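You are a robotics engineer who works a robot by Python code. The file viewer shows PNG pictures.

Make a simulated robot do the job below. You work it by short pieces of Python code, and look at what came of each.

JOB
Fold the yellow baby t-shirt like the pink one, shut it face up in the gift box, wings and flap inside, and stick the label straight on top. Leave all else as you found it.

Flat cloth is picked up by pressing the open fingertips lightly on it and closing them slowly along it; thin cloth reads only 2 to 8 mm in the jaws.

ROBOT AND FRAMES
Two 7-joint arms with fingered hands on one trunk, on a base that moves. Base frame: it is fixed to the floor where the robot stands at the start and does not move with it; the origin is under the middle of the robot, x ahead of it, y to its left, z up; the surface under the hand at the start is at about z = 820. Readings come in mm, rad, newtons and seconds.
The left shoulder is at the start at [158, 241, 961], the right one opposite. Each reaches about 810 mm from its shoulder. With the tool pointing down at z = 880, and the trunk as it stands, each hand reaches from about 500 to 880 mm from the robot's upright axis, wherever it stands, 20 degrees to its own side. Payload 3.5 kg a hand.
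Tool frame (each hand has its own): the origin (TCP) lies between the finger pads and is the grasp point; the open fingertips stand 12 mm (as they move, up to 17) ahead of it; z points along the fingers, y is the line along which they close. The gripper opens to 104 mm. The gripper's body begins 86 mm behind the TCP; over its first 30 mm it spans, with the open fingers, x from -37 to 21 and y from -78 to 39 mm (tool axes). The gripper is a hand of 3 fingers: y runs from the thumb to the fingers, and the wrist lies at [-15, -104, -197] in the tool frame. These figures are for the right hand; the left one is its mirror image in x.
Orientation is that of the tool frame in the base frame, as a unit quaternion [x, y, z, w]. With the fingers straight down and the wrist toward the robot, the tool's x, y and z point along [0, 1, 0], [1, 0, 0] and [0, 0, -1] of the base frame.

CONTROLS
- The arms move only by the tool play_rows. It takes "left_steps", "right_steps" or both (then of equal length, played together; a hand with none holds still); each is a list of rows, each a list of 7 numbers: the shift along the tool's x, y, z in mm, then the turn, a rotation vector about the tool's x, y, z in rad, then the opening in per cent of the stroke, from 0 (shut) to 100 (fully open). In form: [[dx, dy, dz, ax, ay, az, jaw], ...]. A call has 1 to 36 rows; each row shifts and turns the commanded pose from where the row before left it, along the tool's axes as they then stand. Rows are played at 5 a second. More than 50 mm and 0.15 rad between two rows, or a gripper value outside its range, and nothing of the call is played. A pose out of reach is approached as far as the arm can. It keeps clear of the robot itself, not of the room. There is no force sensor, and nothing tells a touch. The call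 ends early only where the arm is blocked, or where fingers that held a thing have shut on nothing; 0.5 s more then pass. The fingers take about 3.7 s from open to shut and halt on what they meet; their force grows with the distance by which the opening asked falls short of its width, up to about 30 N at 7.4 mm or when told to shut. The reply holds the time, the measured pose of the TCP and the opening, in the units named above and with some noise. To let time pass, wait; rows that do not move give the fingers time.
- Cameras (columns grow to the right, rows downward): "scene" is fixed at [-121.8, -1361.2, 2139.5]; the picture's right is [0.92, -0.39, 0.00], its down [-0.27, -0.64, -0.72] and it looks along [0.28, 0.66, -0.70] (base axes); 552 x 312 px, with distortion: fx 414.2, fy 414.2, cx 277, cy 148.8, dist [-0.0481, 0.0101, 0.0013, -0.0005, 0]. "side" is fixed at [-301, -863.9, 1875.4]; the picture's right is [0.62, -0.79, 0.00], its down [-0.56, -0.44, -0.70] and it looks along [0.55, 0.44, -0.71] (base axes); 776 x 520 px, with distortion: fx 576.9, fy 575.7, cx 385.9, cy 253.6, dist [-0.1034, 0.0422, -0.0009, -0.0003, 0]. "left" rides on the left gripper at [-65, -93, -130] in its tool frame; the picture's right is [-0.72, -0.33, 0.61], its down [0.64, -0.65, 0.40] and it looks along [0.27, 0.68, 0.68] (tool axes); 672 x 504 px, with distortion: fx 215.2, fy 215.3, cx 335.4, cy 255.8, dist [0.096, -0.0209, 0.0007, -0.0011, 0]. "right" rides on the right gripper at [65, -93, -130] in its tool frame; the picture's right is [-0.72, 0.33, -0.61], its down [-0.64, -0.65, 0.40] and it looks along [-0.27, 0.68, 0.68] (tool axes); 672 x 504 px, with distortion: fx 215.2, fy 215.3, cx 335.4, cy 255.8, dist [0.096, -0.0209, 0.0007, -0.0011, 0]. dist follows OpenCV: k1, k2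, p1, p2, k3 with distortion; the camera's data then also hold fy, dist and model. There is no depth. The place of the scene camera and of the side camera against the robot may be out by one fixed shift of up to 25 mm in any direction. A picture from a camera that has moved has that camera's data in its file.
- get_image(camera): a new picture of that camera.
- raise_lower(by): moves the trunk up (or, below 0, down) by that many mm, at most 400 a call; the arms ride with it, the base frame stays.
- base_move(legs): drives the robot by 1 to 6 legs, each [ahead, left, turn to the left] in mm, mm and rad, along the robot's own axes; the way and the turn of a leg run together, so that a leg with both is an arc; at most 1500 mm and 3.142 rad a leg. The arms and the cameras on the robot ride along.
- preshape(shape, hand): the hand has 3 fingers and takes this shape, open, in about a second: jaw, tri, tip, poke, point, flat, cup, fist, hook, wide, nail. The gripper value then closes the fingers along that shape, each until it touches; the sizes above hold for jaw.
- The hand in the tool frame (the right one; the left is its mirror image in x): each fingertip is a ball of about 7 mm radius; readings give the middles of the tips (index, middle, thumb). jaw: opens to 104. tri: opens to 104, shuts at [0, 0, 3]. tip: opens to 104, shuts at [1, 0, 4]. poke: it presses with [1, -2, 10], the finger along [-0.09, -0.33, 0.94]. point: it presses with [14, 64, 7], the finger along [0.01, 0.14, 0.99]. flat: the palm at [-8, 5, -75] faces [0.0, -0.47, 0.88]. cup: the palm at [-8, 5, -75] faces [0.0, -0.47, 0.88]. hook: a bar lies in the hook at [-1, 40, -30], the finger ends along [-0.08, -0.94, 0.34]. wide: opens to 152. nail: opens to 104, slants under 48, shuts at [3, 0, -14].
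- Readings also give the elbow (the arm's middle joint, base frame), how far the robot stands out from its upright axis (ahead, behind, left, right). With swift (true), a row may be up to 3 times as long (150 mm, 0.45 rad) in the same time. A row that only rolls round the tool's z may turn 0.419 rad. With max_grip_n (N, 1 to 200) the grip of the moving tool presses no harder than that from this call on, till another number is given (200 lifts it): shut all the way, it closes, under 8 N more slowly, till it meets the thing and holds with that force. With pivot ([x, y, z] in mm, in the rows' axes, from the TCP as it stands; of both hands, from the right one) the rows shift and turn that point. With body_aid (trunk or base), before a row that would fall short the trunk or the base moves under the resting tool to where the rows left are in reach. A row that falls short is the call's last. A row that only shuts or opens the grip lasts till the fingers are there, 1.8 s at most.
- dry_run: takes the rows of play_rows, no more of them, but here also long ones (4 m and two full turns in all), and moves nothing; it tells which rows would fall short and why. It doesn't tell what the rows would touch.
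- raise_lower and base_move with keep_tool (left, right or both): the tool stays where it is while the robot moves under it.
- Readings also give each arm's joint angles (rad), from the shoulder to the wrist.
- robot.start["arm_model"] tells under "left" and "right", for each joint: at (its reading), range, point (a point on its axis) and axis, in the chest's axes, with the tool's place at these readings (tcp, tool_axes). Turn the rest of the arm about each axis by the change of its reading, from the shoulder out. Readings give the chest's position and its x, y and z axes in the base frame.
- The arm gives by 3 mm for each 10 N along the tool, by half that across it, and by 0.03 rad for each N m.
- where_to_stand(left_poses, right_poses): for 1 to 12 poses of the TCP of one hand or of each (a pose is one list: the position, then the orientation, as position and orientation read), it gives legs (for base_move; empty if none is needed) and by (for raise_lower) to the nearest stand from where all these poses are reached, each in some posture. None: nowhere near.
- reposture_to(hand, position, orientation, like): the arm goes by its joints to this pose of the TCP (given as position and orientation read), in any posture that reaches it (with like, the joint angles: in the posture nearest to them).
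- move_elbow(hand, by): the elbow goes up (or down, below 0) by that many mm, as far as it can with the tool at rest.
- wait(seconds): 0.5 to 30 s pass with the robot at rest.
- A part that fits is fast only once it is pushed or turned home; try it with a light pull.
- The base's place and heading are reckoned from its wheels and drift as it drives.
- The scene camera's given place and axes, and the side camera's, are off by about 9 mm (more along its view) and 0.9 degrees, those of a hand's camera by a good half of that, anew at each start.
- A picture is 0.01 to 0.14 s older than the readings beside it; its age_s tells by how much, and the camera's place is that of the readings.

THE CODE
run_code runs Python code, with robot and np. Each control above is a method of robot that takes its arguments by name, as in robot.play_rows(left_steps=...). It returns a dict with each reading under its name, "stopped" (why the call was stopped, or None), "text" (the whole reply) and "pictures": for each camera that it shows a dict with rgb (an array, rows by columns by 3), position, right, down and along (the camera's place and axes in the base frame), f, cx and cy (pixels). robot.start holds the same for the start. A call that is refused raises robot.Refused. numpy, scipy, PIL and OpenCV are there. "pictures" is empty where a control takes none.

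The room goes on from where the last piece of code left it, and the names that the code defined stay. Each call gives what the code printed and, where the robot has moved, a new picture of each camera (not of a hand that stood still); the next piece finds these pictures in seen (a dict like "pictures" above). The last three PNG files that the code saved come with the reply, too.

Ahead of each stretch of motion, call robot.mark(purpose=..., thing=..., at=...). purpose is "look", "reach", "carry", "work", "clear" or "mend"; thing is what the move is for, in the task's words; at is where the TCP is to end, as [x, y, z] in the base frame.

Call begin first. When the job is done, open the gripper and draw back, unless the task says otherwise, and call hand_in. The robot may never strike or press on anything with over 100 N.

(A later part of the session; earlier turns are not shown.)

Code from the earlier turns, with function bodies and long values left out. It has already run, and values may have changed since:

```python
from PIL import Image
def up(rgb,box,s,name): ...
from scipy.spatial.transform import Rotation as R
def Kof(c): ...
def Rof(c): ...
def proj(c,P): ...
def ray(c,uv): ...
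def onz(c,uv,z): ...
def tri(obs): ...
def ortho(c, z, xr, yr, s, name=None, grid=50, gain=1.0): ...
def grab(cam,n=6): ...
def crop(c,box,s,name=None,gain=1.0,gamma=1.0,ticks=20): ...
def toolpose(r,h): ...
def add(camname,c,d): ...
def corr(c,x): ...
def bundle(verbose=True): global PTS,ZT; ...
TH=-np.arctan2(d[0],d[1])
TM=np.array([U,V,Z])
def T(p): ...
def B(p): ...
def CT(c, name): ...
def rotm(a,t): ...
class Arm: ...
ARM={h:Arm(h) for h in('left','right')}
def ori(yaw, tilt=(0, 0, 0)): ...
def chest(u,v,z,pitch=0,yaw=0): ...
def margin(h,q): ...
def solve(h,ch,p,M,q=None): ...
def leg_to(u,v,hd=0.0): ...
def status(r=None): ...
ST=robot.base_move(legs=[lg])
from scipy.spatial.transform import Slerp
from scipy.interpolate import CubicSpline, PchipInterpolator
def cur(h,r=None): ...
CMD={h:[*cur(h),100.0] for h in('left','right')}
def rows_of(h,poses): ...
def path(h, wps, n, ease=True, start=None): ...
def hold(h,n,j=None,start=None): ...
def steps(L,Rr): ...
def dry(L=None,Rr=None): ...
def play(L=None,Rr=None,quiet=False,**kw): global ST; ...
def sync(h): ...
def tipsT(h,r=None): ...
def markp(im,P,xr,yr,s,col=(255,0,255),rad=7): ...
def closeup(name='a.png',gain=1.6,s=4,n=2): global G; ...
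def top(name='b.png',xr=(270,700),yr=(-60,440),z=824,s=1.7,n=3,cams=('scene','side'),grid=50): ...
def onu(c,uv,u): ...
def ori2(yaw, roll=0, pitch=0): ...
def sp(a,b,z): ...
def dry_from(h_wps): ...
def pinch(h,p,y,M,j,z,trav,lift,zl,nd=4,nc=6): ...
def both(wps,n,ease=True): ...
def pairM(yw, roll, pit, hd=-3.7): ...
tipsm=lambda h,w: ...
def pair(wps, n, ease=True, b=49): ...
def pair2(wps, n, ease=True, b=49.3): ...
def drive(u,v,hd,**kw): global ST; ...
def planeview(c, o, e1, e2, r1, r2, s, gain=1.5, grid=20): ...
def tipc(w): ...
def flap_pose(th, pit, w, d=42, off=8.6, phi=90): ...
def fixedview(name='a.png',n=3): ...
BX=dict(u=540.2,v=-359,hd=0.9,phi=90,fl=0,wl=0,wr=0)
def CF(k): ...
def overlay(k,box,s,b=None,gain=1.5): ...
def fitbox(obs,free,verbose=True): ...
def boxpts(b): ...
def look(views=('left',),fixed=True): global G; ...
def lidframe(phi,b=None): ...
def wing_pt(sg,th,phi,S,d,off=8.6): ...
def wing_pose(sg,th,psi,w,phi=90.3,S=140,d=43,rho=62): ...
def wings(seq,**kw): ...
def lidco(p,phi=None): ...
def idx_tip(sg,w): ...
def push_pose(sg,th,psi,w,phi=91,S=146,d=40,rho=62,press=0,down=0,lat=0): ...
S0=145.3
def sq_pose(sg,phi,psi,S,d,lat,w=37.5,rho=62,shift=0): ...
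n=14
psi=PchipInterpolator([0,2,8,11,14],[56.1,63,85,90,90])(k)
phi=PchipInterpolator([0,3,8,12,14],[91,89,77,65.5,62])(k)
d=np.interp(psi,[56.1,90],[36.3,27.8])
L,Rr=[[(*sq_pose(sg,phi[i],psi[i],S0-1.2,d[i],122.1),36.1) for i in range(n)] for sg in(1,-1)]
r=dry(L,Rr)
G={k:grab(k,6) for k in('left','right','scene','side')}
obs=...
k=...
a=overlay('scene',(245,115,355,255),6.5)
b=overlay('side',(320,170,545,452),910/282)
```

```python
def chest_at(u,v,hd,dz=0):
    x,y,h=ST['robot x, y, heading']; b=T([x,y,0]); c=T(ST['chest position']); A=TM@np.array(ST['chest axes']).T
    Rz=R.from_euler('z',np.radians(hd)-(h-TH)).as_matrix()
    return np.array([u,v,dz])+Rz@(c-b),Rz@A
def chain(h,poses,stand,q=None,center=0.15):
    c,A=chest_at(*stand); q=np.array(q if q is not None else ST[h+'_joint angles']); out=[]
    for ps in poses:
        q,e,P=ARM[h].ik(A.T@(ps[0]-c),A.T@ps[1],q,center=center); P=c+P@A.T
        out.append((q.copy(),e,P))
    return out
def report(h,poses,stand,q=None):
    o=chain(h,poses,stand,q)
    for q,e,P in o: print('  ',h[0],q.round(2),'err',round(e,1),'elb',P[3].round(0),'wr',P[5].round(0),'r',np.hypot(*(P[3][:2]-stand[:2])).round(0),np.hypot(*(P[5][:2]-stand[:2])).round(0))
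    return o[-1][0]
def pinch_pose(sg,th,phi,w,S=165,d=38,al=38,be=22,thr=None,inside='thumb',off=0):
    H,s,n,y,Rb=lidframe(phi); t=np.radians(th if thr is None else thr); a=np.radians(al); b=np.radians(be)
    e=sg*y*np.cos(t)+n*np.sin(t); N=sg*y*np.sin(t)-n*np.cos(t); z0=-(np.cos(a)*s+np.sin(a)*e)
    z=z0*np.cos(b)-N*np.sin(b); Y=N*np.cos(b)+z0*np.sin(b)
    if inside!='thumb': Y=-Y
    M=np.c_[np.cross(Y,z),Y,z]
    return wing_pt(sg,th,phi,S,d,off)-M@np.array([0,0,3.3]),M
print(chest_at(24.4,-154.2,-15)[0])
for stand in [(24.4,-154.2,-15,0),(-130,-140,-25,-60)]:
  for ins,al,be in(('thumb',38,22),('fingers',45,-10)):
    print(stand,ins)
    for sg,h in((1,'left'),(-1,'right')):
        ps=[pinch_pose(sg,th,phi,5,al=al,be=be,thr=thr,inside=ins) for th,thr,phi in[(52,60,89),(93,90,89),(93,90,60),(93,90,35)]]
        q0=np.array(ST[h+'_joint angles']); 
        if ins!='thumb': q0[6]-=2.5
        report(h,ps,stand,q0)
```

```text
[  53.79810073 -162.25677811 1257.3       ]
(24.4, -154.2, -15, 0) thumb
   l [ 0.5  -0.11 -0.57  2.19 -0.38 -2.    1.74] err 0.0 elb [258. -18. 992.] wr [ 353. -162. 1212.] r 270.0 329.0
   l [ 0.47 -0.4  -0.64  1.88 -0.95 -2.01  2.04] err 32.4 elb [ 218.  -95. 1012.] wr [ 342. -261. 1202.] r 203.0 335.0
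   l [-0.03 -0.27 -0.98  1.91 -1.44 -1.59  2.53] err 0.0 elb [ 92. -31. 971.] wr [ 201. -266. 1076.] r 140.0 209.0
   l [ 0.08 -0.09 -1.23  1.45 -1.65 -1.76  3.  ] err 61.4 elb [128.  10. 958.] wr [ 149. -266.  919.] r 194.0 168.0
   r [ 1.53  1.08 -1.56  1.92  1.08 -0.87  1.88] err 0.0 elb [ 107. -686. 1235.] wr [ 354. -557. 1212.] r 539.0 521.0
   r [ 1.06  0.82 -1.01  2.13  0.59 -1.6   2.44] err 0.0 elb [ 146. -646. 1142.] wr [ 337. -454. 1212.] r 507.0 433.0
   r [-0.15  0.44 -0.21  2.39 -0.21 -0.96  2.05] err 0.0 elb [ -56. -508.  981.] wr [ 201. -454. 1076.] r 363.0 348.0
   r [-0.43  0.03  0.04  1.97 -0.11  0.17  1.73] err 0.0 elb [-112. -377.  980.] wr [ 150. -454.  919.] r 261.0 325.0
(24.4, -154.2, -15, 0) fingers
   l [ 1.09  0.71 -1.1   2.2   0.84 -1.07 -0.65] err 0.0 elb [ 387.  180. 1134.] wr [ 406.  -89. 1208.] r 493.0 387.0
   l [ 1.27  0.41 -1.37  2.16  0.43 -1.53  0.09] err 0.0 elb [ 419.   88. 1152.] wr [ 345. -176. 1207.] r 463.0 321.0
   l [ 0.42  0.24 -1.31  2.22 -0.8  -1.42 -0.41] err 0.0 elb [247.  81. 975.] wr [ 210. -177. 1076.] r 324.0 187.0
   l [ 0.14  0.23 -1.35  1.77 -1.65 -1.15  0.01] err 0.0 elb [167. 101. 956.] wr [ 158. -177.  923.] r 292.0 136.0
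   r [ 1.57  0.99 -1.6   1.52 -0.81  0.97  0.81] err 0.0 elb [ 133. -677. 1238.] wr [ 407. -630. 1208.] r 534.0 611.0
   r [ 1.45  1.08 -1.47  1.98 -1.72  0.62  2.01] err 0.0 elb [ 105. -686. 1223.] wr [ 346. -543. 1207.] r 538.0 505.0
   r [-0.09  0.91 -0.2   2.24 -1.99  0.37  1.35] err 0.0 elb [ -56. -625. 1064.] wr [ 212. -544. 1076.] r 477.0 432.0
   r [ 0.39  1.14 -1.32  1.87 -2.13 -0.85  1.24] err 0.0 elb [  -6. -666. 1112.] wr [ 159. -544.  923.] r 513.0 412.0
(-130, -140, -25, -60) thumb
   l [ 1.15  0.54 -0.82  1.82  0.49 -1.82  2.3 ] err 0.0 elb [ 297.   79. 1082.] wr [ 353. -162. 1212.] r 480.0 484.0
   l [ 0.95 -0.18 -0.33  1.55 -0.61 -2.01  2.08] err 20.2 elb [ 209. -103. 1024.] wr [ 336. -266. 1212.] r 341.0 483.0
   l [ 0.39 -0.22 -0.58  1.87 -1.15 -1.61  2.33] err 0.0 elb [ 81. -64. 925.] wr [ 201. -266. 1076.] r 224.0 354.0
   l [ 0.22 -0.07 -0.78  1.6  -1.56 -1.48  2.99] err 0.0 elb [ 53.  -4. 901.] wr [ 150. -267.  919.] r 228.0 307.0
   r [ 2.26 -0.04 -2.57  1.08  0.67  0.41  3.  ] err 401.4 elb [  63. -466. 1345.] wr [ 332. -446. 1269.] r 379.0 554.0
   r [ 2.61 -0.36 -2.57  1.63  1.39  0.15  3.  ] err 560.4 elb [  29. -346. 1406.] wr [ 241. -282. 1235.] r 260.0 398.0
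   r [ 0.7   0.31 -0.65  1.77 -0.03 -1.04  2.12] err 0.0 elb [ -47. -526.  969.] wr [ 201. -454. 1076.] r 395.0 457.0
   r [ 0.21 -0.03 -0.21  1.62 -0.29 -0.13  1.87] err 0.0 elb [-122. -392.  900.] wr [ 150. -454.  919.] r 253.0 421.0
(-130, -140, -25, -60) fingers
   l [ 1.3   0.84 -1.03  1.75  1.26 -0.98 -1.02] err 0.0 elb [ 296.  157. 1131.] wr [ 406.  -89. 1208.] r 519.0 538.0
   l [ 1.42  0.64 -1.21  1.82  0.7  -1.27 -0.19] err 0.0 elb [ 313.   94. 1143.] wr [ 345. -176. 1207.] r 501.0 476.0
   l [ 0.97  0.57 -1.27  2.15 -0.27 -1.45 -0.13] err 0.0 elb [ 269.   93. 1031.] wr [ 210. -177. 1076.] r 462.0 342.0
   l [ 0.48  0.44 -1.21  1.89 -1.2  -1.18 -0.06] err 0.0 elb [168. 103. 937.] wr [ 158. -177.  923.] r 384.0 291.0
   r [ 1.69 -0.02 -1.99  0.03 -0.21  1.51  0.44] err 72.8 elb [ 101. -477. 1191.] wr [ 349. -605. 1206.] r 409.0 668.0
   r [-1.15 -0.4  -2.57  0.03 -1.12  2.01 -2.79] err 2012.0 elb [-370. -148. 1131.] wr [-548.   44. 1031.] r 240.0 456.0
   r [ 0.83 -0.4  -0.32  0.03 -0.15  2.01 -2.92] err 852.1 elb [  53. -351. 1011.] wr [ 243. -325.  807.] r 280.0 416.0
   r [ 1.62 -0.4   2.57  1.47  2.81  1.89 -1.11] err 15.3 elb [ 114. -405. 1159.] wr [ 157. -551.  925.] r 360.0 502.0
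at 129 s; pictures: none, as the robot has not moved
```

```python
def keyposes(sg,be=24,a0=58,a1=38):
    return [pinch_pose(sg,th,phi,5,S=152,d=38,al=al,be=be,thr=thr) for th,thr,phi,al in[(52,62,89,a0),(75,78,89,a0),(93,90,85,a0),(93,90,70,0.7*a0+0.3*a1),(93,90,55,0.4*a0+0.6*a1),(93,90,42,0.1*a0+0.9*a1),(93,90,30,a1)]]
def approach(h,tgt,stand,n=6):
    # present arm posture carried to the stand, then blended to the target
    c0,A0=T(ST['chest position']),TM@np.array(ST['chest axes']).T; c,A=chest_at(*stand); p,M=cur(h)
    p=c+A@(A0.T@(p-c0)); M=A@A0.T@M
    sl=Slerp([0,1],R.from_matrix(np.array([M,tgt[1]])))
    return [(p+(tgt[0]-p)*t,sl(t).as_matrix()) for t in np.linspace(0,1,n+1)[1:-1]]
def score(h,sg,stand,**kw):
    ps=keyposes(sg,**kw); o=chain(h,approach(h,ps[0],stand)+ps,stand,center=0.3)[-len(ps):]
    rg=ARM[h].rng; m=min(np.minimum(q-rg[:,0],rg[:,1]-q).min() for q,e,P in o); e=max(e for q,e,P in o)
    rr=min(min(np.hypot(*(P[3][:2]-stand[:2])),np.hypot(*(P[5][:2]-stand[:2]))) for q,e_,P in o)
    return round(m,2),round(e,1),round(rr)
for u in(-120,-170,-220):
  for hd in(-10,-22,-34):
    for dz in(0,-100,-200):
        st=(u,-135,hd,dz); print(st,score('left',1,st),score('right',-1,st))
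def bp(ps): return [list(B(p))+list(R.from_matrix(TM.T@M).as_quat()) for p,M in ps]
r=robot.where_to_stand(left_poses=bp(keyposes(1)),right_poses=bp(keyposes(-1))); print(r['text'])
```

```text
(-120, -135, -10, 0) (np.float64(0.0), np.float64(163.5), 203) (np.float64(0.44), np.float64(0.0), 262)
(-120, -135, -10, -100) (np.float64(0.0), np.float64(30.1), 213) (np.float64(0.0), np.float64(92.3), 261)
(-120, -135, -10, -200) (np.float64(0.05), np.float64(0.0), 228) (np.float64(0.0), np.float64(330.3), 279)
(-120, -135, -22, 0) (np.float64(0.0), np.float64(135.1), 215) (np.float64(0.11), np.float64(0.0), 263)
(-120, -135, -22, -100) (np.float64(0.0), np.float64(9.3), 220) (np.float64(0.0), np.float64(40.3), 262)
(-120, -135, -22, -200) (np.float64(0.09), np.float64(0.0), 231) (np.float64(0.0), np.float64(217.0), 282)
(-120, -135, -34, 0) (np.float64(0.0), np.float64(118.3), 218) (np.float64(0.0), np.float64(84.0), 264)
(-120, -135, -34, -100) (np.float64(0.01), np.float64(0.0), 222) (np.float64(0.0), np.float64(119.0), 263)
(-120, -135, -34, -200) (np.float64(0.12), np.float64(0.0), 230) (np.float64(0.0), np.float64(260.8), 281)
(-170, -135, -10, 0) (np.float64(0.0), np.float64(195.0), 220) (np.float64(0.1), np.float64(0.0), 271)
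(-170, -135, -10, -100) (np.float64(0.0), np.float64(50.4), 236) (np.float64(0.0), np.float64(89.4), 269)
(-170, -135, -10, -200) (np.float64(0.1), np.float64(0.0), 251) (np.float64(0.0), np.float64(304.2), 289)
(-170, -135, -22, 0) (np.float64(0.0), np.float64(153.0), 233) (np.float64(0.0), np.float64(49.3), 272)
(-170, -135, -22, -100) (np.float64(0.0), np.float64(22.8), 240) (np.float64(0.0), np.float64(130.4), 270)
(-170, -135, -22, -200) (np.float64(0.15), np.float64(0.0), 257) (np.float64(0.0), np.float64(324.8), 290)
(-170, -135, -34, 0) (np.float64(0.0), np.float64(129.5), 235) (np.float64(0.0), np.float64(161.2), 277)
(-170, -135, -34, -100) (np.float64(0.0), np.float64(5.2), 241) (np.float64(0.0), np.float64(2130.9), 148)
(-170, -135, -34, -200) (np.float64(0.18), np.float64(0.0), 255) (np.float64(0.0), np.float64(413.9), 286)
(-220, -135, -10, 0) (np.float64(0.0), np.float64(254.0), 242) (np.float64(0.0), np.float64(40.8), 288)
(-220, -135, -10, -100) (np.float64(0.0), np.float64(79.4), 253) (np.float64(0.0), np.float64(148.0), 285)
(-220, -135, -10, -200) (np.float64(0.11), np.float64(0.0), 273) (np.float64(0.0), np.float64(412.9), 303)
(-220, -135, -22, 0) (np.float64(0.0), np.float64(180.2), 251) (np.float64(0.0), np.float64(165.7), 294)
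(-220, -135, -22, -100) (np.float64(0.0), np.float64(41.3), 262) (np.float64(0.0), np.float64(2192.2), 145)
(-220, -135, -22, -200) (np.float64(0.21), np.float64(0.0), 277) (np.float64(0.0), np.float64(2149.4), 130)
(-220, -135, -34, 0) (np.float64(0.0), np.float64(145.8), 254) (np.float64(0.0), np.float64(882.8), 292)
(-220, -135, -34, -100) (np.float64(0.0), np.float64(17.0), 259) (np.float64(0.0), np.float64(1377.5), 330)
(-220, -135, -34, -200) (np.float64(0.25), np.float64(0.0), 277) (np.float64(0.0), np.float64(1355.5), 108)
legs: [[-225.0, -75.0, 0.0]]
by: -300.0
at 129 s; pictures: scene, side
```

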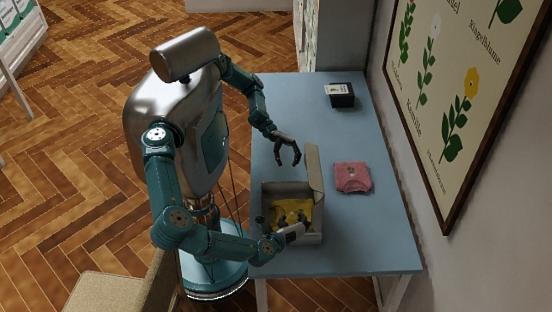

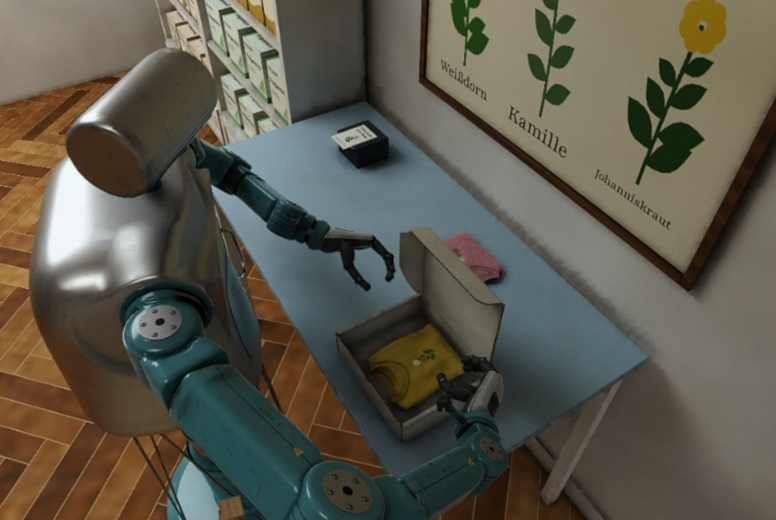

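```python
def pad_pose(sg,th,phi,S=160,d=41,psi=55,rho=62,off=9.8,F=0,w=104,shift=0,down=0):
    # index ball on the wing's outer face; F (N, sideways) is allowed for as give of finger and arm
    H,s,n,y,Rb=lidframe(phi); M=Rb@ori2(sg*(90-psi),-sg*rho)
    f=M.T@(sg*y); tq=f[1]*83-f[2]*19
    tip=np.array([-sg*6.0,w/2+7,3.2])+F*tq/8800*np.array([0,83,-19.])
    give=M@(f*np.array([.15,.15,.3]))*F
    return wing_pt(sg,th,phi,S,d,off)+shift*y-np.array([0,0,down])-M@tip-give,M
def keyposes(sg,**kw):
    return [pad_pose(sg,th,phi,d=d,F=F,**kw) for th,phi,d,F in[(40,89,46,0),(52,89,46,0),(93,89,41,10),(93,70,41,10),(93,55,41,10),(93,42,41,10),(93,27,41,10)]]
for u in(-110,-150):
  for hd in(-10,-20,-30):
    for dz in(0,-80,-160):
        st=(u,-135,hd,dz); print(st,[[float(x) for x in score(h,sg,st)] for h,sg in(('left',1),('right',-1))])
r=robot.where_to_stand(left_poses=bp(keyposes(1)),right_poses=bp(keyposes(-1))); print(r['text'])
st=(-140,-135,-20,-80)
for h,sg in(('left',1),('right',-1)): ps=keyposes(sg); report(h,approach(h,ps[0],st,3)+ps,st)
```

```text
(-110, -135, -10, 0) [[0.34, 0.0, 208.0], [0.51, 0.0, 445.0]]
(-110, -135, -10, -80) [[0.3, 0.0, 214.0], [0.34, 0.0, 447.0]]
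(-110, -135, -10, -160) [[0.21, 0.0, 215.0], [0.23, 0.0, 467.0]]
(-110, -135, -20, 0) [[0.39, 0.0, 218.0], [0.66, 0.0, 442.0]]
(-110, -135, -20, -80) [[0.31, 0.0, 219.0], [0.49, 0.0, 450.0]]
(-110, -135, -20, -160) [[0.21, 0.0, 209.0], [0.12, 0.0, 467.0]]
(-110, -135, -30, 0) [[0.31, 0.0, 229.0], [0.51, 0.0, 436.0]]
(-110, -135, -30, -80) [[0.16, 0.0, 222.0], [0.33, 0.0, 446.0]]
(-110, -135, -30, -160) [[0.07, 0.0, 206.0], [0.12, 0.0, 450.0]]
(-150, -135, -10, 0) [[0.34, 0.0, 218.0], [0.64, 0.0, 443.0]]
(-150, -135, -10, -80) [[0.33, 0.0, 233.0], [0.47, 0.0, 451.0]]
(-150, -135, -10, -160) [[0.27, 0.0, 246.0], [0.36, 0.0, 478.0]]
(-150, -135, -20, 0) [[0.38, 0.0, 224.0], [0.59, 0.0, 440.0]]
(-150, -135, -20, -80) [[0.37, 0.0, 234.0], [0.34, 0.0, 450.0]]
(-150, -135, -20, -160) [[0.29, 0.0, 237.0], [0.06, 0.0, 473.0]]
(-150, -135, -30, 0) [[0.39, 0.0, 231.0], [0.38, 0.0, 432.0]]
(-150, -135, -30, -80) [[0.23, 0.0, 236.0], [0.22, 0.0, 442.0]]
(-150, -135, -30, -160) [[0.13, 0.0, 230.0], [0.07, 0.0, 433.0]]
legs: [[-75.0, 0.0, 0.0]]
by: 100.0
   l [ 0.27  0.43 -0.63  2.32 -0.05 -1.1   1.8 ] err 0.0 elb [ 96. 152. 903.] wr [ 183.  -80. 1033.] r 372.0 327.0
   l [ 0.39  0.2  -0.49  2.22 -0.15 -1.29  1.7 ] err 0.0 elb [110.  79. 898.] wr [ 219. -108. 1075.] r 329.0 360.0
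   l [ 0.6   0.08 -0.45  2.03 -0.3  -1.42  1.75] err 0.0 elb [152.  27. 924.] wr [ 264. -142. 1117.] r 334.0 404.0
   l [ 0.59  0.06 -0.47  2.05 -0.33 -1.44  1.76] err 0.0 elb [148.  23. 923.] wr [ 256. -147. 1117.] r 329.0 396.0
   l [ 0.62  0.01 -0.56  1.99 -0.41 -1.46  1.82] err 0.0 elb [147.   2. 927.] wr [ 241. -182. 1116.] r 318.0 384.0
   l [ 0.46 -0.03 -0.63  2.11 -0.54 -1.47  1.82] err 0.0 elb [104.   4. 904.] wr [ 192. -182. 1093.] r 281.0 335.0
   l [ 0.33 -0.04 -0.69  2.15 -0.65 -1.42  1.86] err 0.0 elb [ 65.  14. 888.] wr [ 160. -182. 1064.] r 254.0 304.0
   l [ 0.21 -0.03 -0.72  2.14 -0.74 -1.34  1.92] err 0.0 elb [ 35.  27. 880.] wr [ 139. -182. 1033.] r 238.0 283.0
   l [ 0.11 -0.01 -0.74  2.08 -0.82 -1.22  2.01] err 0.0 elb [  6.  42. 875.] wr [ 124. -182.  992.] r 230.0 268.0
   r [ 1.7   1.02 -2.11  1.57  0.24  0.4   2.43] err 0.0 elb [ -88. -669. 1167.] wr [ 157. -650. 1033.] r 536.0 595.0
   r [ 1.85  0.83 -2.21  1.51  0.66  0.2   2.27] err 0.0 elb [ -40. -649. 1200.] wr [ 209. -616. 1075.] r 523.0 594.0
   r [ 1.86  0.66 -2.12  1.36  1.34 -0.01  1.75] err 0.0 elb [   5. -619. 1212.] wr [ 265. -578. 1117.] r 506.0 601.0
   r [ 1.44  0.75 -1.42  1.42  1.26 -0.37  1.42] err 0.0 elb [ -16. -632. 1127.] wr [ 257. -573. 1117.] r 512.0 591.0
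   r [ 1.25  0.72 -1.16  1.57  0.97 -0.54  1.58] err 0.0 elb [ -22. -625. 1089.] wr [ 242. -538. 1116.] r 504.0 556.0
   r [ 1.01  0.82 -0.96  1.78  0.85 -0.6   1.6 ] err 0.0 elb [ -67. -634. 1053.] wr [ 193. -538. 1093.] r 504.0 523.0
   r [ 0.8   0.84 -0.81  1.88  0.78 -0.6   1.57] err 0.0 elb [-100. -630. 1024.] wr [ 161. -538. 1064.] r 497.0 503.0
   r [ 0.62  0.84 -0.7   1.92  0.75 -0.57  1.5 ] err 0.0 elb [-125. -621. 1001.] wr [ 140. -538. 1033.] r 486.0 491.0
   r [ 0.48  0.81 -0.64  1.89  0.73 -0.5   1.41] err 0.0 elb [-146. -608.  979.] wr [ 125. -538.  992.] r 473.0 483.0
at 129 s; pictures: scene, side
```

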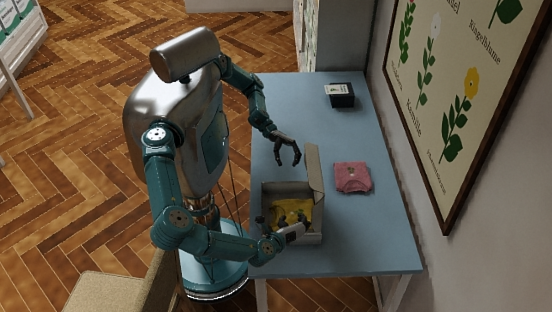

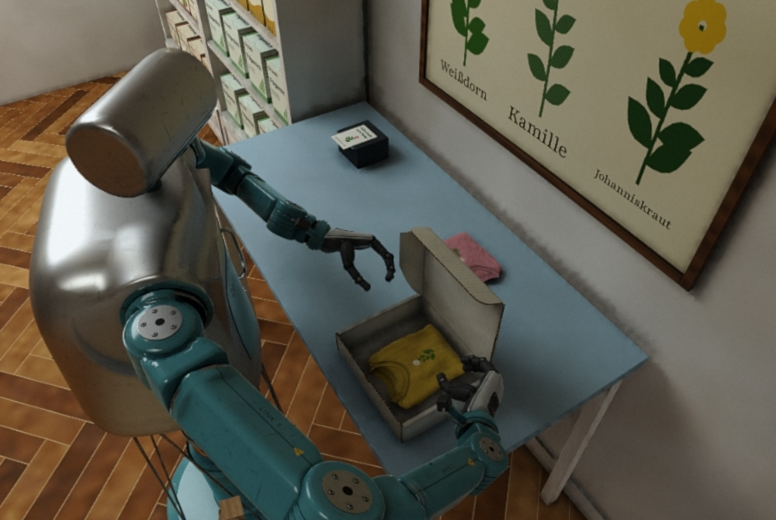

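```python
robot.mark(purpose='mend',thing='wings of the gift box',at=B(cur('right')[0]).round().tolist())
drive(-138,-136,-19,keep_tool='both')
for h in('left','right'): sync(h); print(h,CMD[h][0].round(1),CMD[h][2])
look(('left','right'))
```

```text
t 132.4 stopped None base [-106.5 -138.9] -17.8 chest [ -74. -150. 1257.]
  left [ 417.4 -234.7  992.2] y [ 1.    0.02 -0.  ] z [ 0.01 -0.89 -0.46] w 38.6 tips [[-6.7, 26.2, 4.4], [10.5, 25.9, 3.5], [0.2, -26.6, 3.7]] q [ 0.67  0.76 -0.99  1.98  0.14 -0.64  2.08] elb [ 214.  208. 1066.]
  right [ 422.  -491.1  992.1] y [1.   0.01 0.  ] z [-0.01  0.88 -0.47] w 38.4 tips [[5.6, 25.8, 4.0], [-10.9, 26.1, 3.5], [-0.5, -26.8, 3.8]] q [ 1.47  0.54 -2.05  0.68  0.2   1.    2.49] elb [  81. -592. 1191.]
left [ 417.4 -234.7  992.2] 36.1
right [ 422.  -491.1  992.1] 36.1
at 132 s; pictures: scene, side, a.png, b.png, c.png
```

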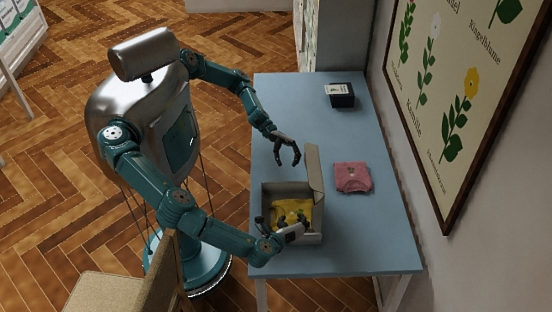

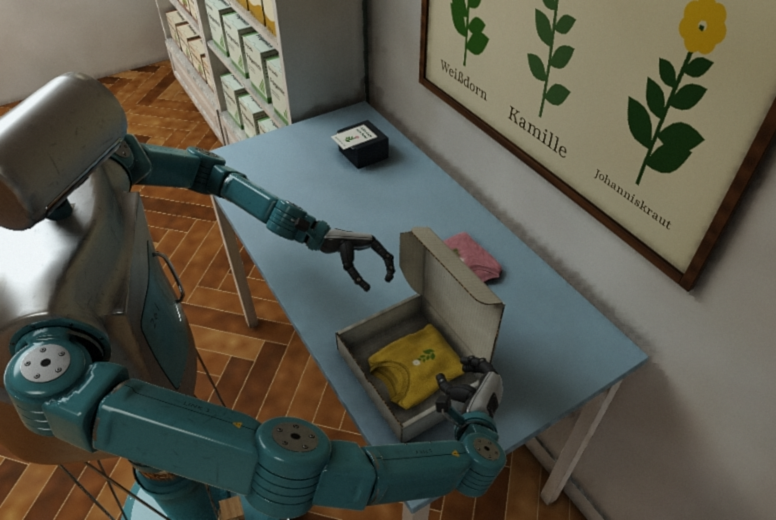

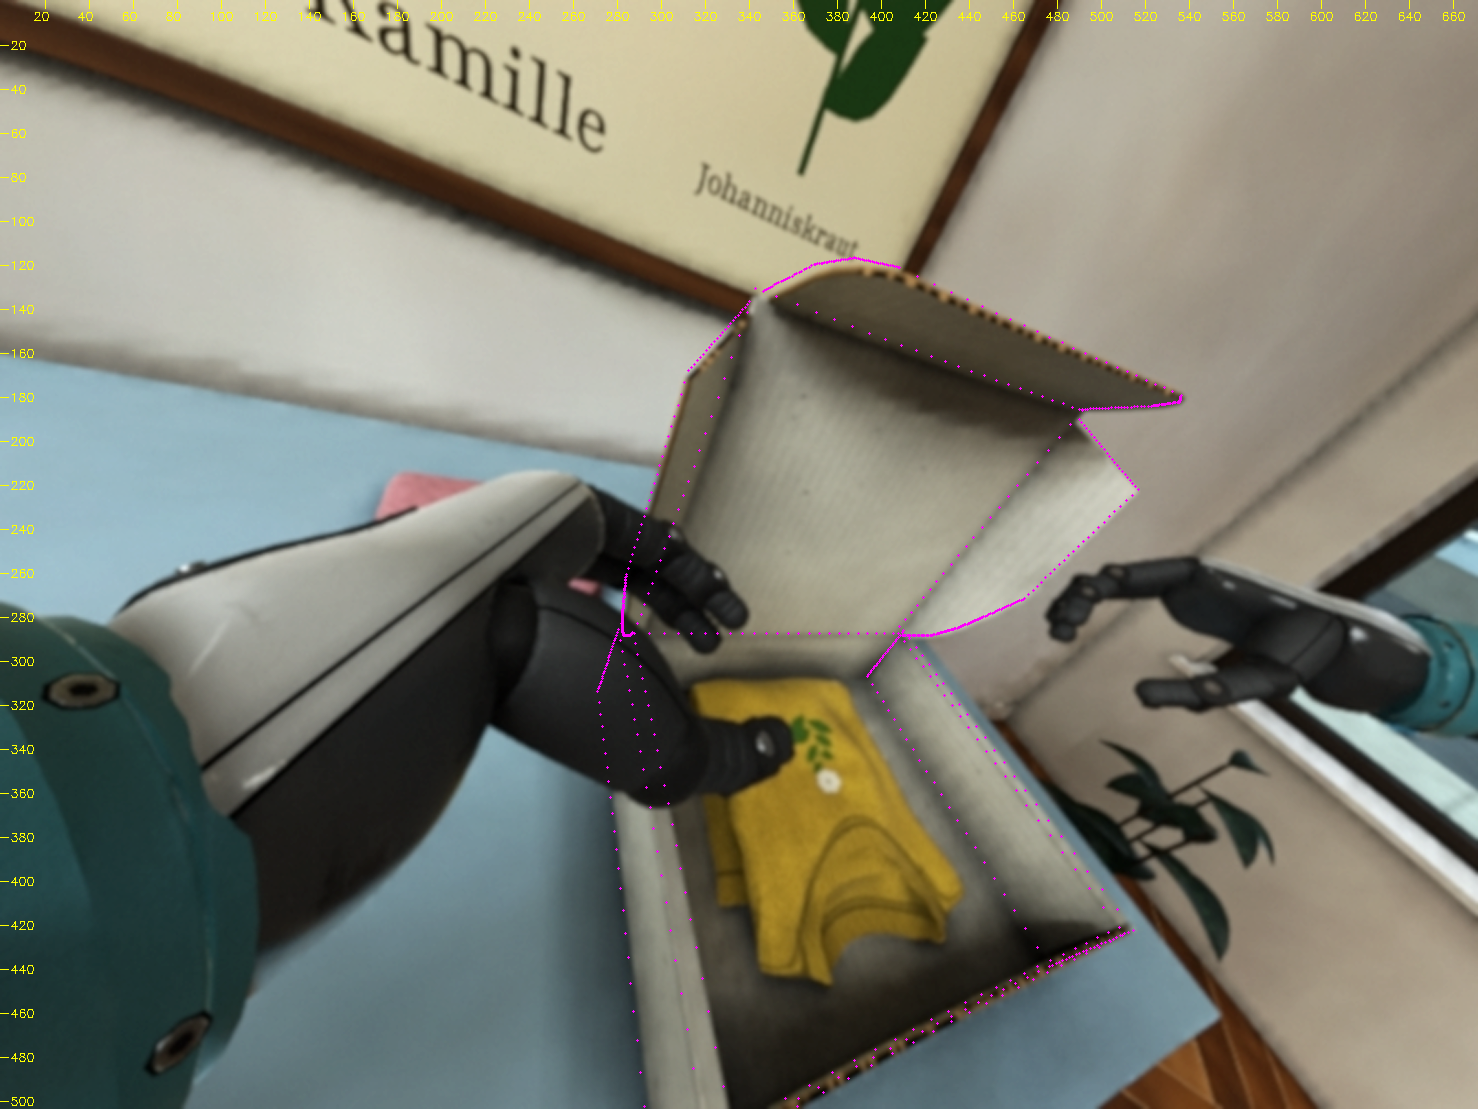

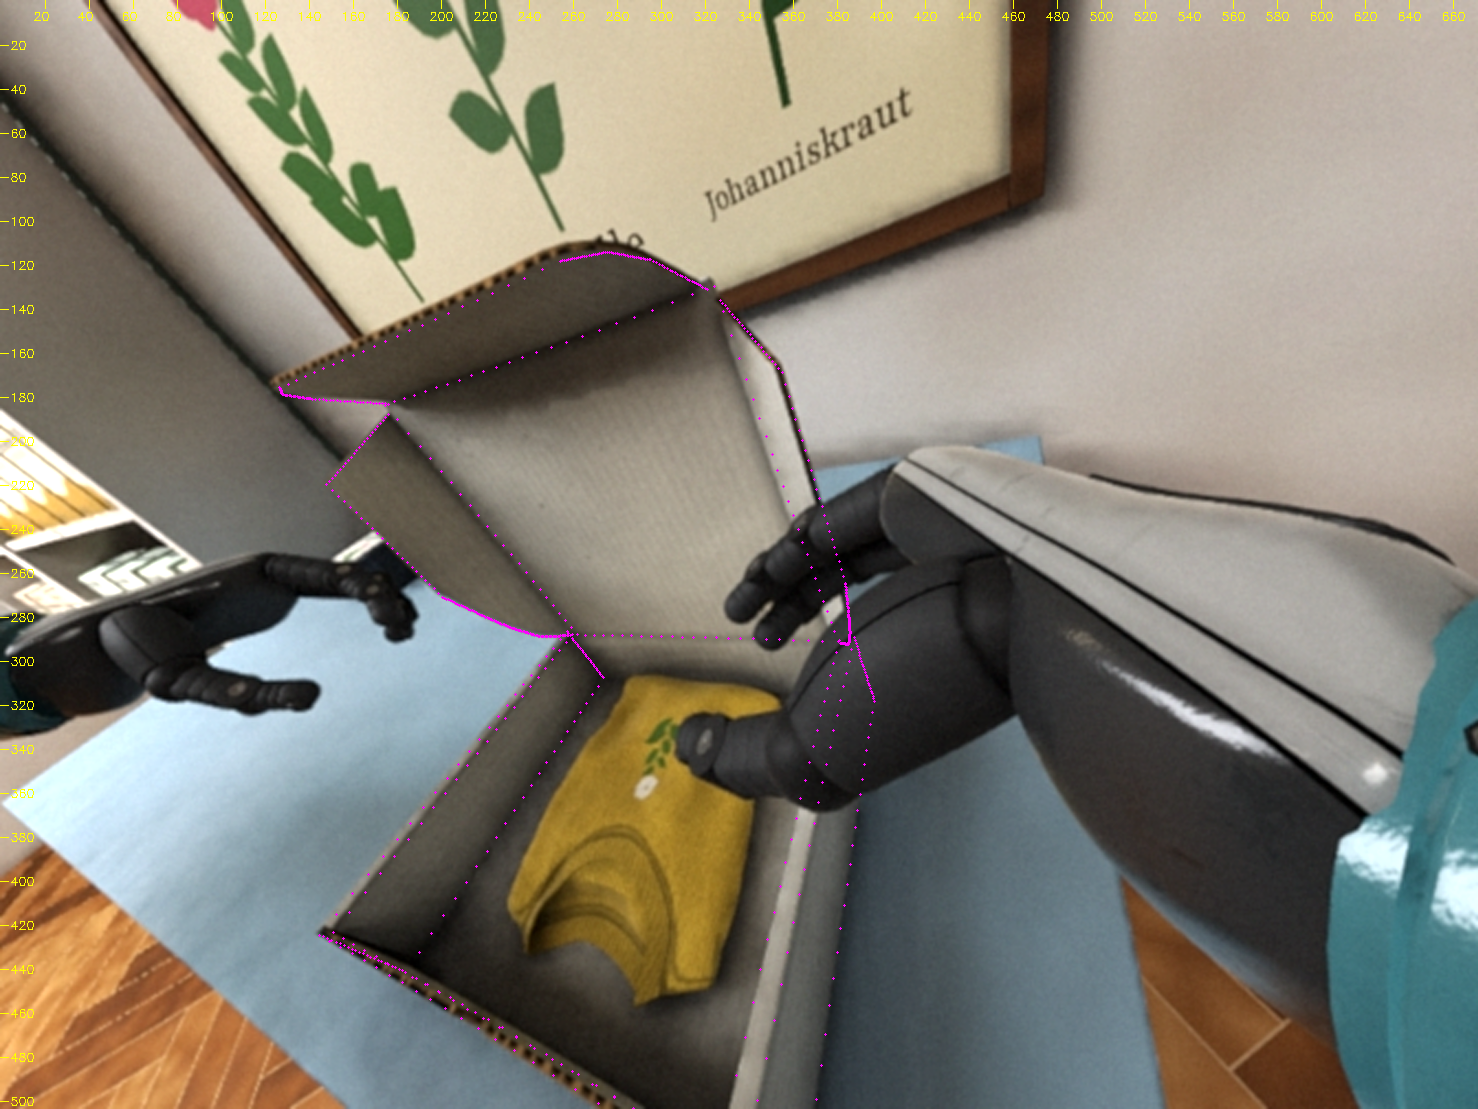

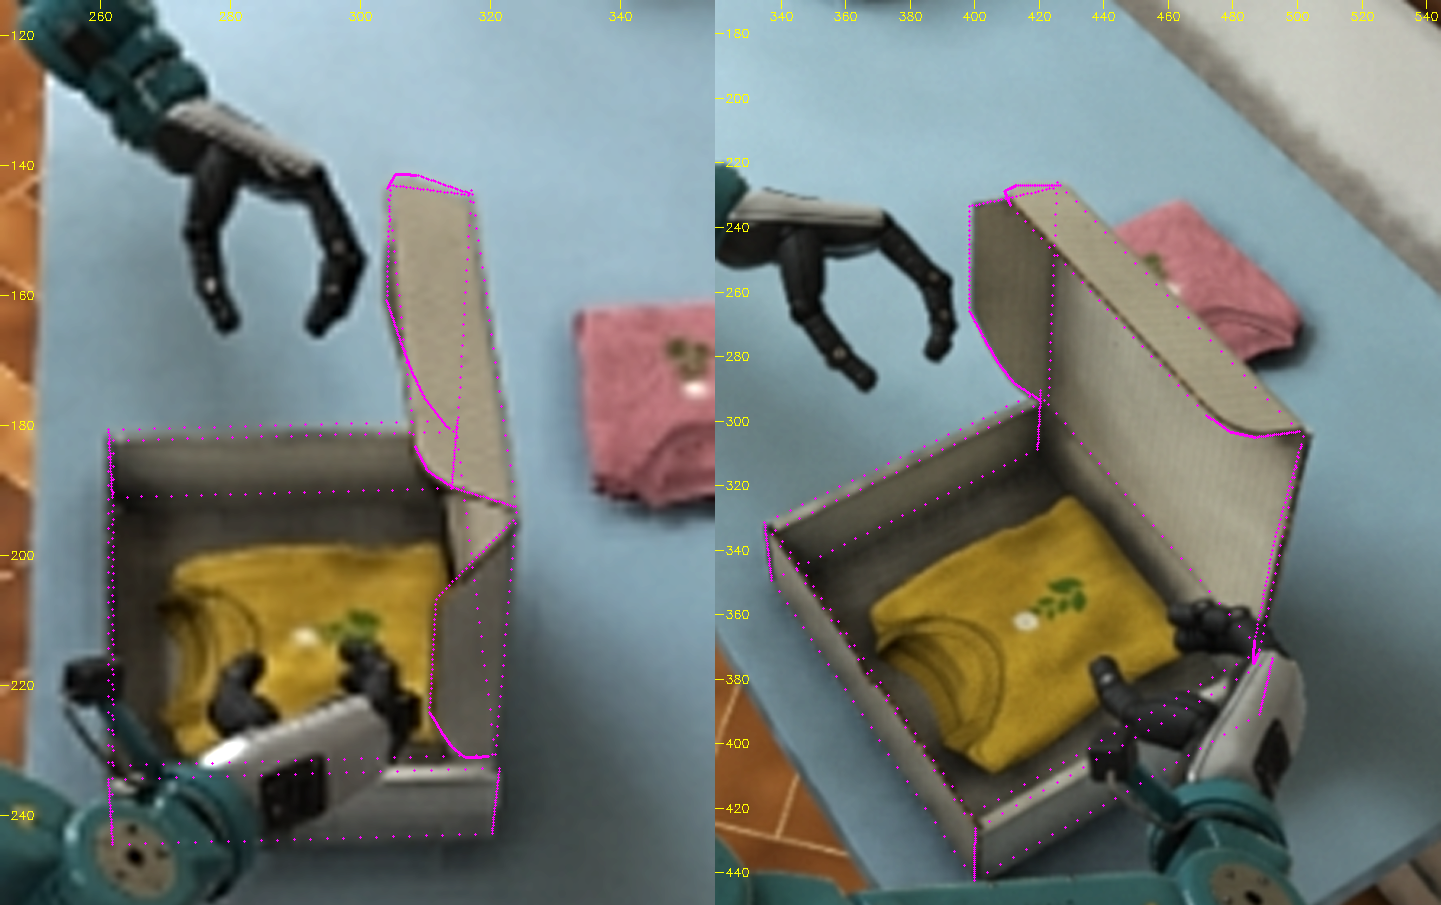

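```python
print(ST['text'][:400])
status()
print(BX)
def pad_seq(sg):
    pre=pad_pose(sg,52,89,d=46,F=0,off=24)
    mid=pad_pose(sg,52,89,d=82,F=0,off=30,psi=66,w=85,S=145)
    return [(*mid,80),(*pre,100)]+[(*pad_pose(sg,th,phi,d=d,F=F),100) for th,phi,d,F in[(52,89,46,0),(72,89,44,5),(93,89,41,10),(93,70,41,10),(93,55,41,10),(93,42,41,10),(93,34,41,10),(93,27,41,10)]]
dry_from({h:pad_seq(sg) for h,sg in(('left',1),('right',-1))})
for h,sg in(('left',1),('right',-1)):
    print(h,[lidco(t).round(0) for t in tipsT(h)])
    for p,M,j in pad_seq(sg)[:3]: print('   ',lidco(p+M@idx_tip(sg,j*1.04)).round(0))
```

```text
time_s: 132.4
left_position: [306.2, -368.1, 992.2]
left_orientation: [0.7, 0.491, -0.425, 0.296]
left_gripper_width: 38.6
left_shape: jaw
left_fingertips: [[-6.7, 26.2, 4.4], [10.5, 25.9, 3.5], [0.2, -26.6, 3.7]]
left_joint angles: [0.672, 0.756, -0.988, 1.979, 0.145, -0.639, 2.082]
left_elbow: [274.0, 118.0, 1066.0]
right_position: [219.1, -609.3, 992.1]
right_orientation: [0.702, 0.491, 0.423, 
t 132.4 stopped None base [-106.5 -138.9] -17.8 chest [ -74. -150. 1257.]
  left [ 417.4 -234.7  992.2] y [ 1.    0.02 -0.  ] z [ 0.01 -0.89 -0.46] w 38.6 tips [[-6.7, 26.2, 4.4], [10.5, 25.9, 3.5], [0.2, -26.6, 3.7]] q [ 0.67  0.76 -0.99  1.98  0.14 -0.64  2.08] elb [ 214.  208. 1066.]
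  right [ 422.  -491.1  992.1] y [1.   0.01 0.  ] z [-0.01  0.88 -0.47] w 38.4 tips [[5.6, 25.8, 4.0], [-10.9, 26.1, 3.5], [-0.5, -26.8, 3.8]] q [ 1.47  0.54 -2.05  0.68  0.2   1.    2.49] elb [  81. -592. 1191.]
{'u': 530.8009010220468, 'v': -359.3683973444129, 'hd': 0.16355906682518495, 'phi': 89.13642075864188, 'fl': 62.666154182227345, 'wl': 52.757275478653526, 'wr': 51.857706533818344}
every row is in reach
left fingertips at the last pose, as now bent (base frame): [[223.0, -365.0, 917.0], [221.0, -357.0, 902.0], [171.0, -374.0, 912.0]]
right fingertips at the last pose, as now bent (base frame): [[153.0, -550.0, 917.0], [147.0, -554.0, 902.0], [121.0, -508.0, 912.0]]
left [array([115.,  85., 118.]), array([101.,  86., 127.]), array([110., 138., 122.])]
    [145.  47. 191.]
    [160.  22. 164.]
    [160.  30. 153.]
right [array([ 114.,   82., -125.]), array([ 100.,   82., -133.]), array([ 110.,  134., -129.])]
    [ 145.   47. -191.]
    [ 160.   22. -164.]
    [ 160.   30. -153.]
at 132 s; pictures: scene, side
```

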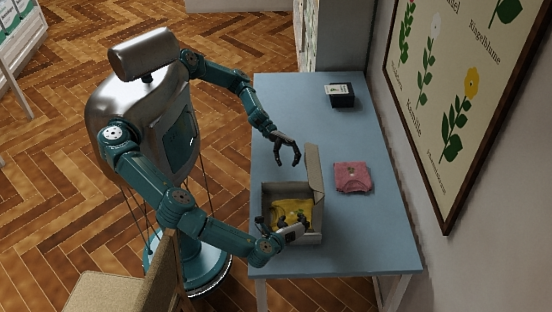

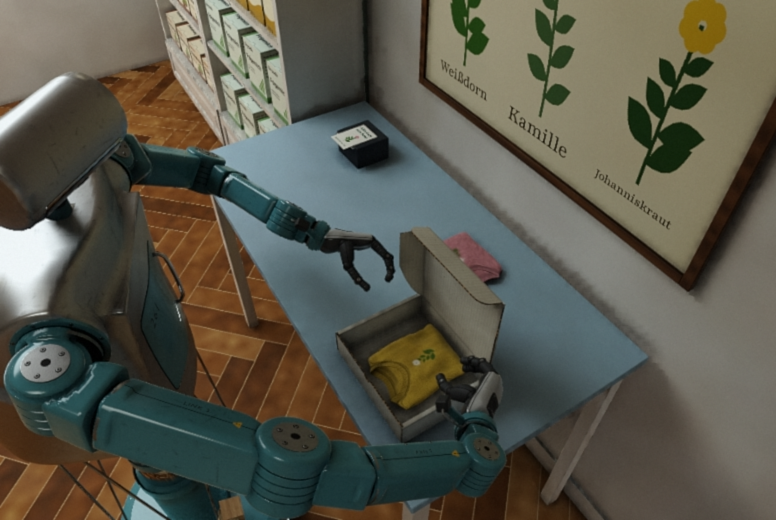

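```python
def tip_pose(sg,snl,psi,w,phi=89,rho=62):
    H,s,n,y,Rb=lidframe(phi); M=Rb@ori2(sg*(90-psi),-sg*rho)
    return H+snl[0]*s+snl[1]*n+sg*snl[2]*y-M@np.array([-sg*6.0,w/2+7,3.2]),M
n=14;k=np.arange(1,n+1); P={}
jaw=np.minimum(36.1+5.4*k,100); wd=jaw*1.04
for h,sg in(('left',1),('right',-1)):
    q0=lidco(CMD[h][0]+CMD[h][1]@idx_tip(sg,37.5),89); q0[2]*=sg
    qe=lidco(wing_pt(sg,52.3,89,160,46,16),89); qe[2]*=sg
    tr=PchipInterpolator([0,4,8,11.5,14],np.array([q0,[128,84,152],[148,60,176],[158,34,168],qe]))(k)
    ps=PchipInterpolator([0,2,10,14],[90,85,58,55])(k)
    P[h]=[(*tip_pose(sg,tr[i],ps[i],wd[i]),jaw[i]) for i in range(n)]
    # clearance of the finger chain to the wing's edge
    ed=np.array([wing_pt(sg,52.3,89,S,54,0) for S in np.linspace(90,186,20)]); cl=[]
    for (p,M,j),w in zip(P[h],wd+6):
        tip=np.array([0,w/2+7,4]); pip=np.array([0,np.interp(w,[41,110],[48,68]),-34]); mcp=np.array([0,32,-80])
        ch=np.vstack([np.linspace(tip,pip,8),np.linspace(pip,mcp,8)]); ch=np.vstack([ch+[6*-sg,0,0],ch+[11*sg,0,0]])@M.T+p
        cl.append(np.linalg.norm(ch[:,None]-ed[None],axis=2).min())
    print(h,np.round(cl))
r=dry(P['left'],P['right'])
if 'every row is in reach' in r['text']:
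    robot.mark(purpose='reach',thing='wings of the gift box',at=B(P['right'][-1][0]).round().tolist())
    play(P['left'],P['right'])
    for h in('left','right'): print(h,[lidco(t,89).round(1) for t in tipsT(h)])
    look(('left','right'))
```

```text
left [25. 31. 35. 38. 37. 34. 32. 30. 26. 23. 22. 22. 22. 21.]
right [24. 30. 35. 38. 37. 34. 32. 30. 26. 23. 22. 22. 22. 21.]
left_steps 14 max step 9.2 0.072
right_steps 14 max step 9.2 0.072
every row is in reach
left fingertips at the last pose, as now bent (base frame): [[364.0, -376.0, 1042.0], [362.0, -368.0, 1027.0], [311.0, -385.0, 1037.0]]
right fingertips at the last pose, as now bent (base frame): [[266.0, -635.0, 1041.0], [259.0, -640.0, 1026.0], [233.0, -593.0, 1036.0]]
left err [-0.3  0.4 -0.2] [0.1 0.1 0.1]
right err [-0.1  0.1  0.3] [-0.   0.1  0.2]
t 135.8 stopped None base [-106.5 -138.9] -17.8 chest [ -75. -150. 1257.]
  left [ 449.1 -230.1 1037.5] y [ 0.82  0.58 -0.  ] z [ 0.51 -0.72 -0.47] w 102.0 tips [[-5.9, 57.5, 2.9], [10.7, 58.6, 4.5], [-0.3, -59.1, 2.2]] q [ 0.61  0.38 -0.87  2.05 -0.32 -1.41  2.25] elb [ 201.  111. 1015.]
  right [ 450.1 -488.6 1038. ] y [ 0.82 -0.57 -0.  ] z [ 0.5   0.73 -0.47] w 97.9 tips [[5.2, 57.5, 3.3], [-10.7, 58.4, 4.4], [0.4, -60.7, 1.1]] q [ 1.49  0.86 -1.78  1.53  0.34 -0.13  2.43] elb [   8. -651. 1212.]
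left [array([159.9,  28.4, 158.2]), array([144.5,  31.5, 164.1]), array([156.9, 125.7,  93.8])]
right [array([ 159.5,   28. , -157.4]), array([ 145. ,   31.3, -163.2]), array([158.2, 127.5, -93.4])]
at 136 s; pictures: scene, right, left, side, a.png, b.png, c.png
```

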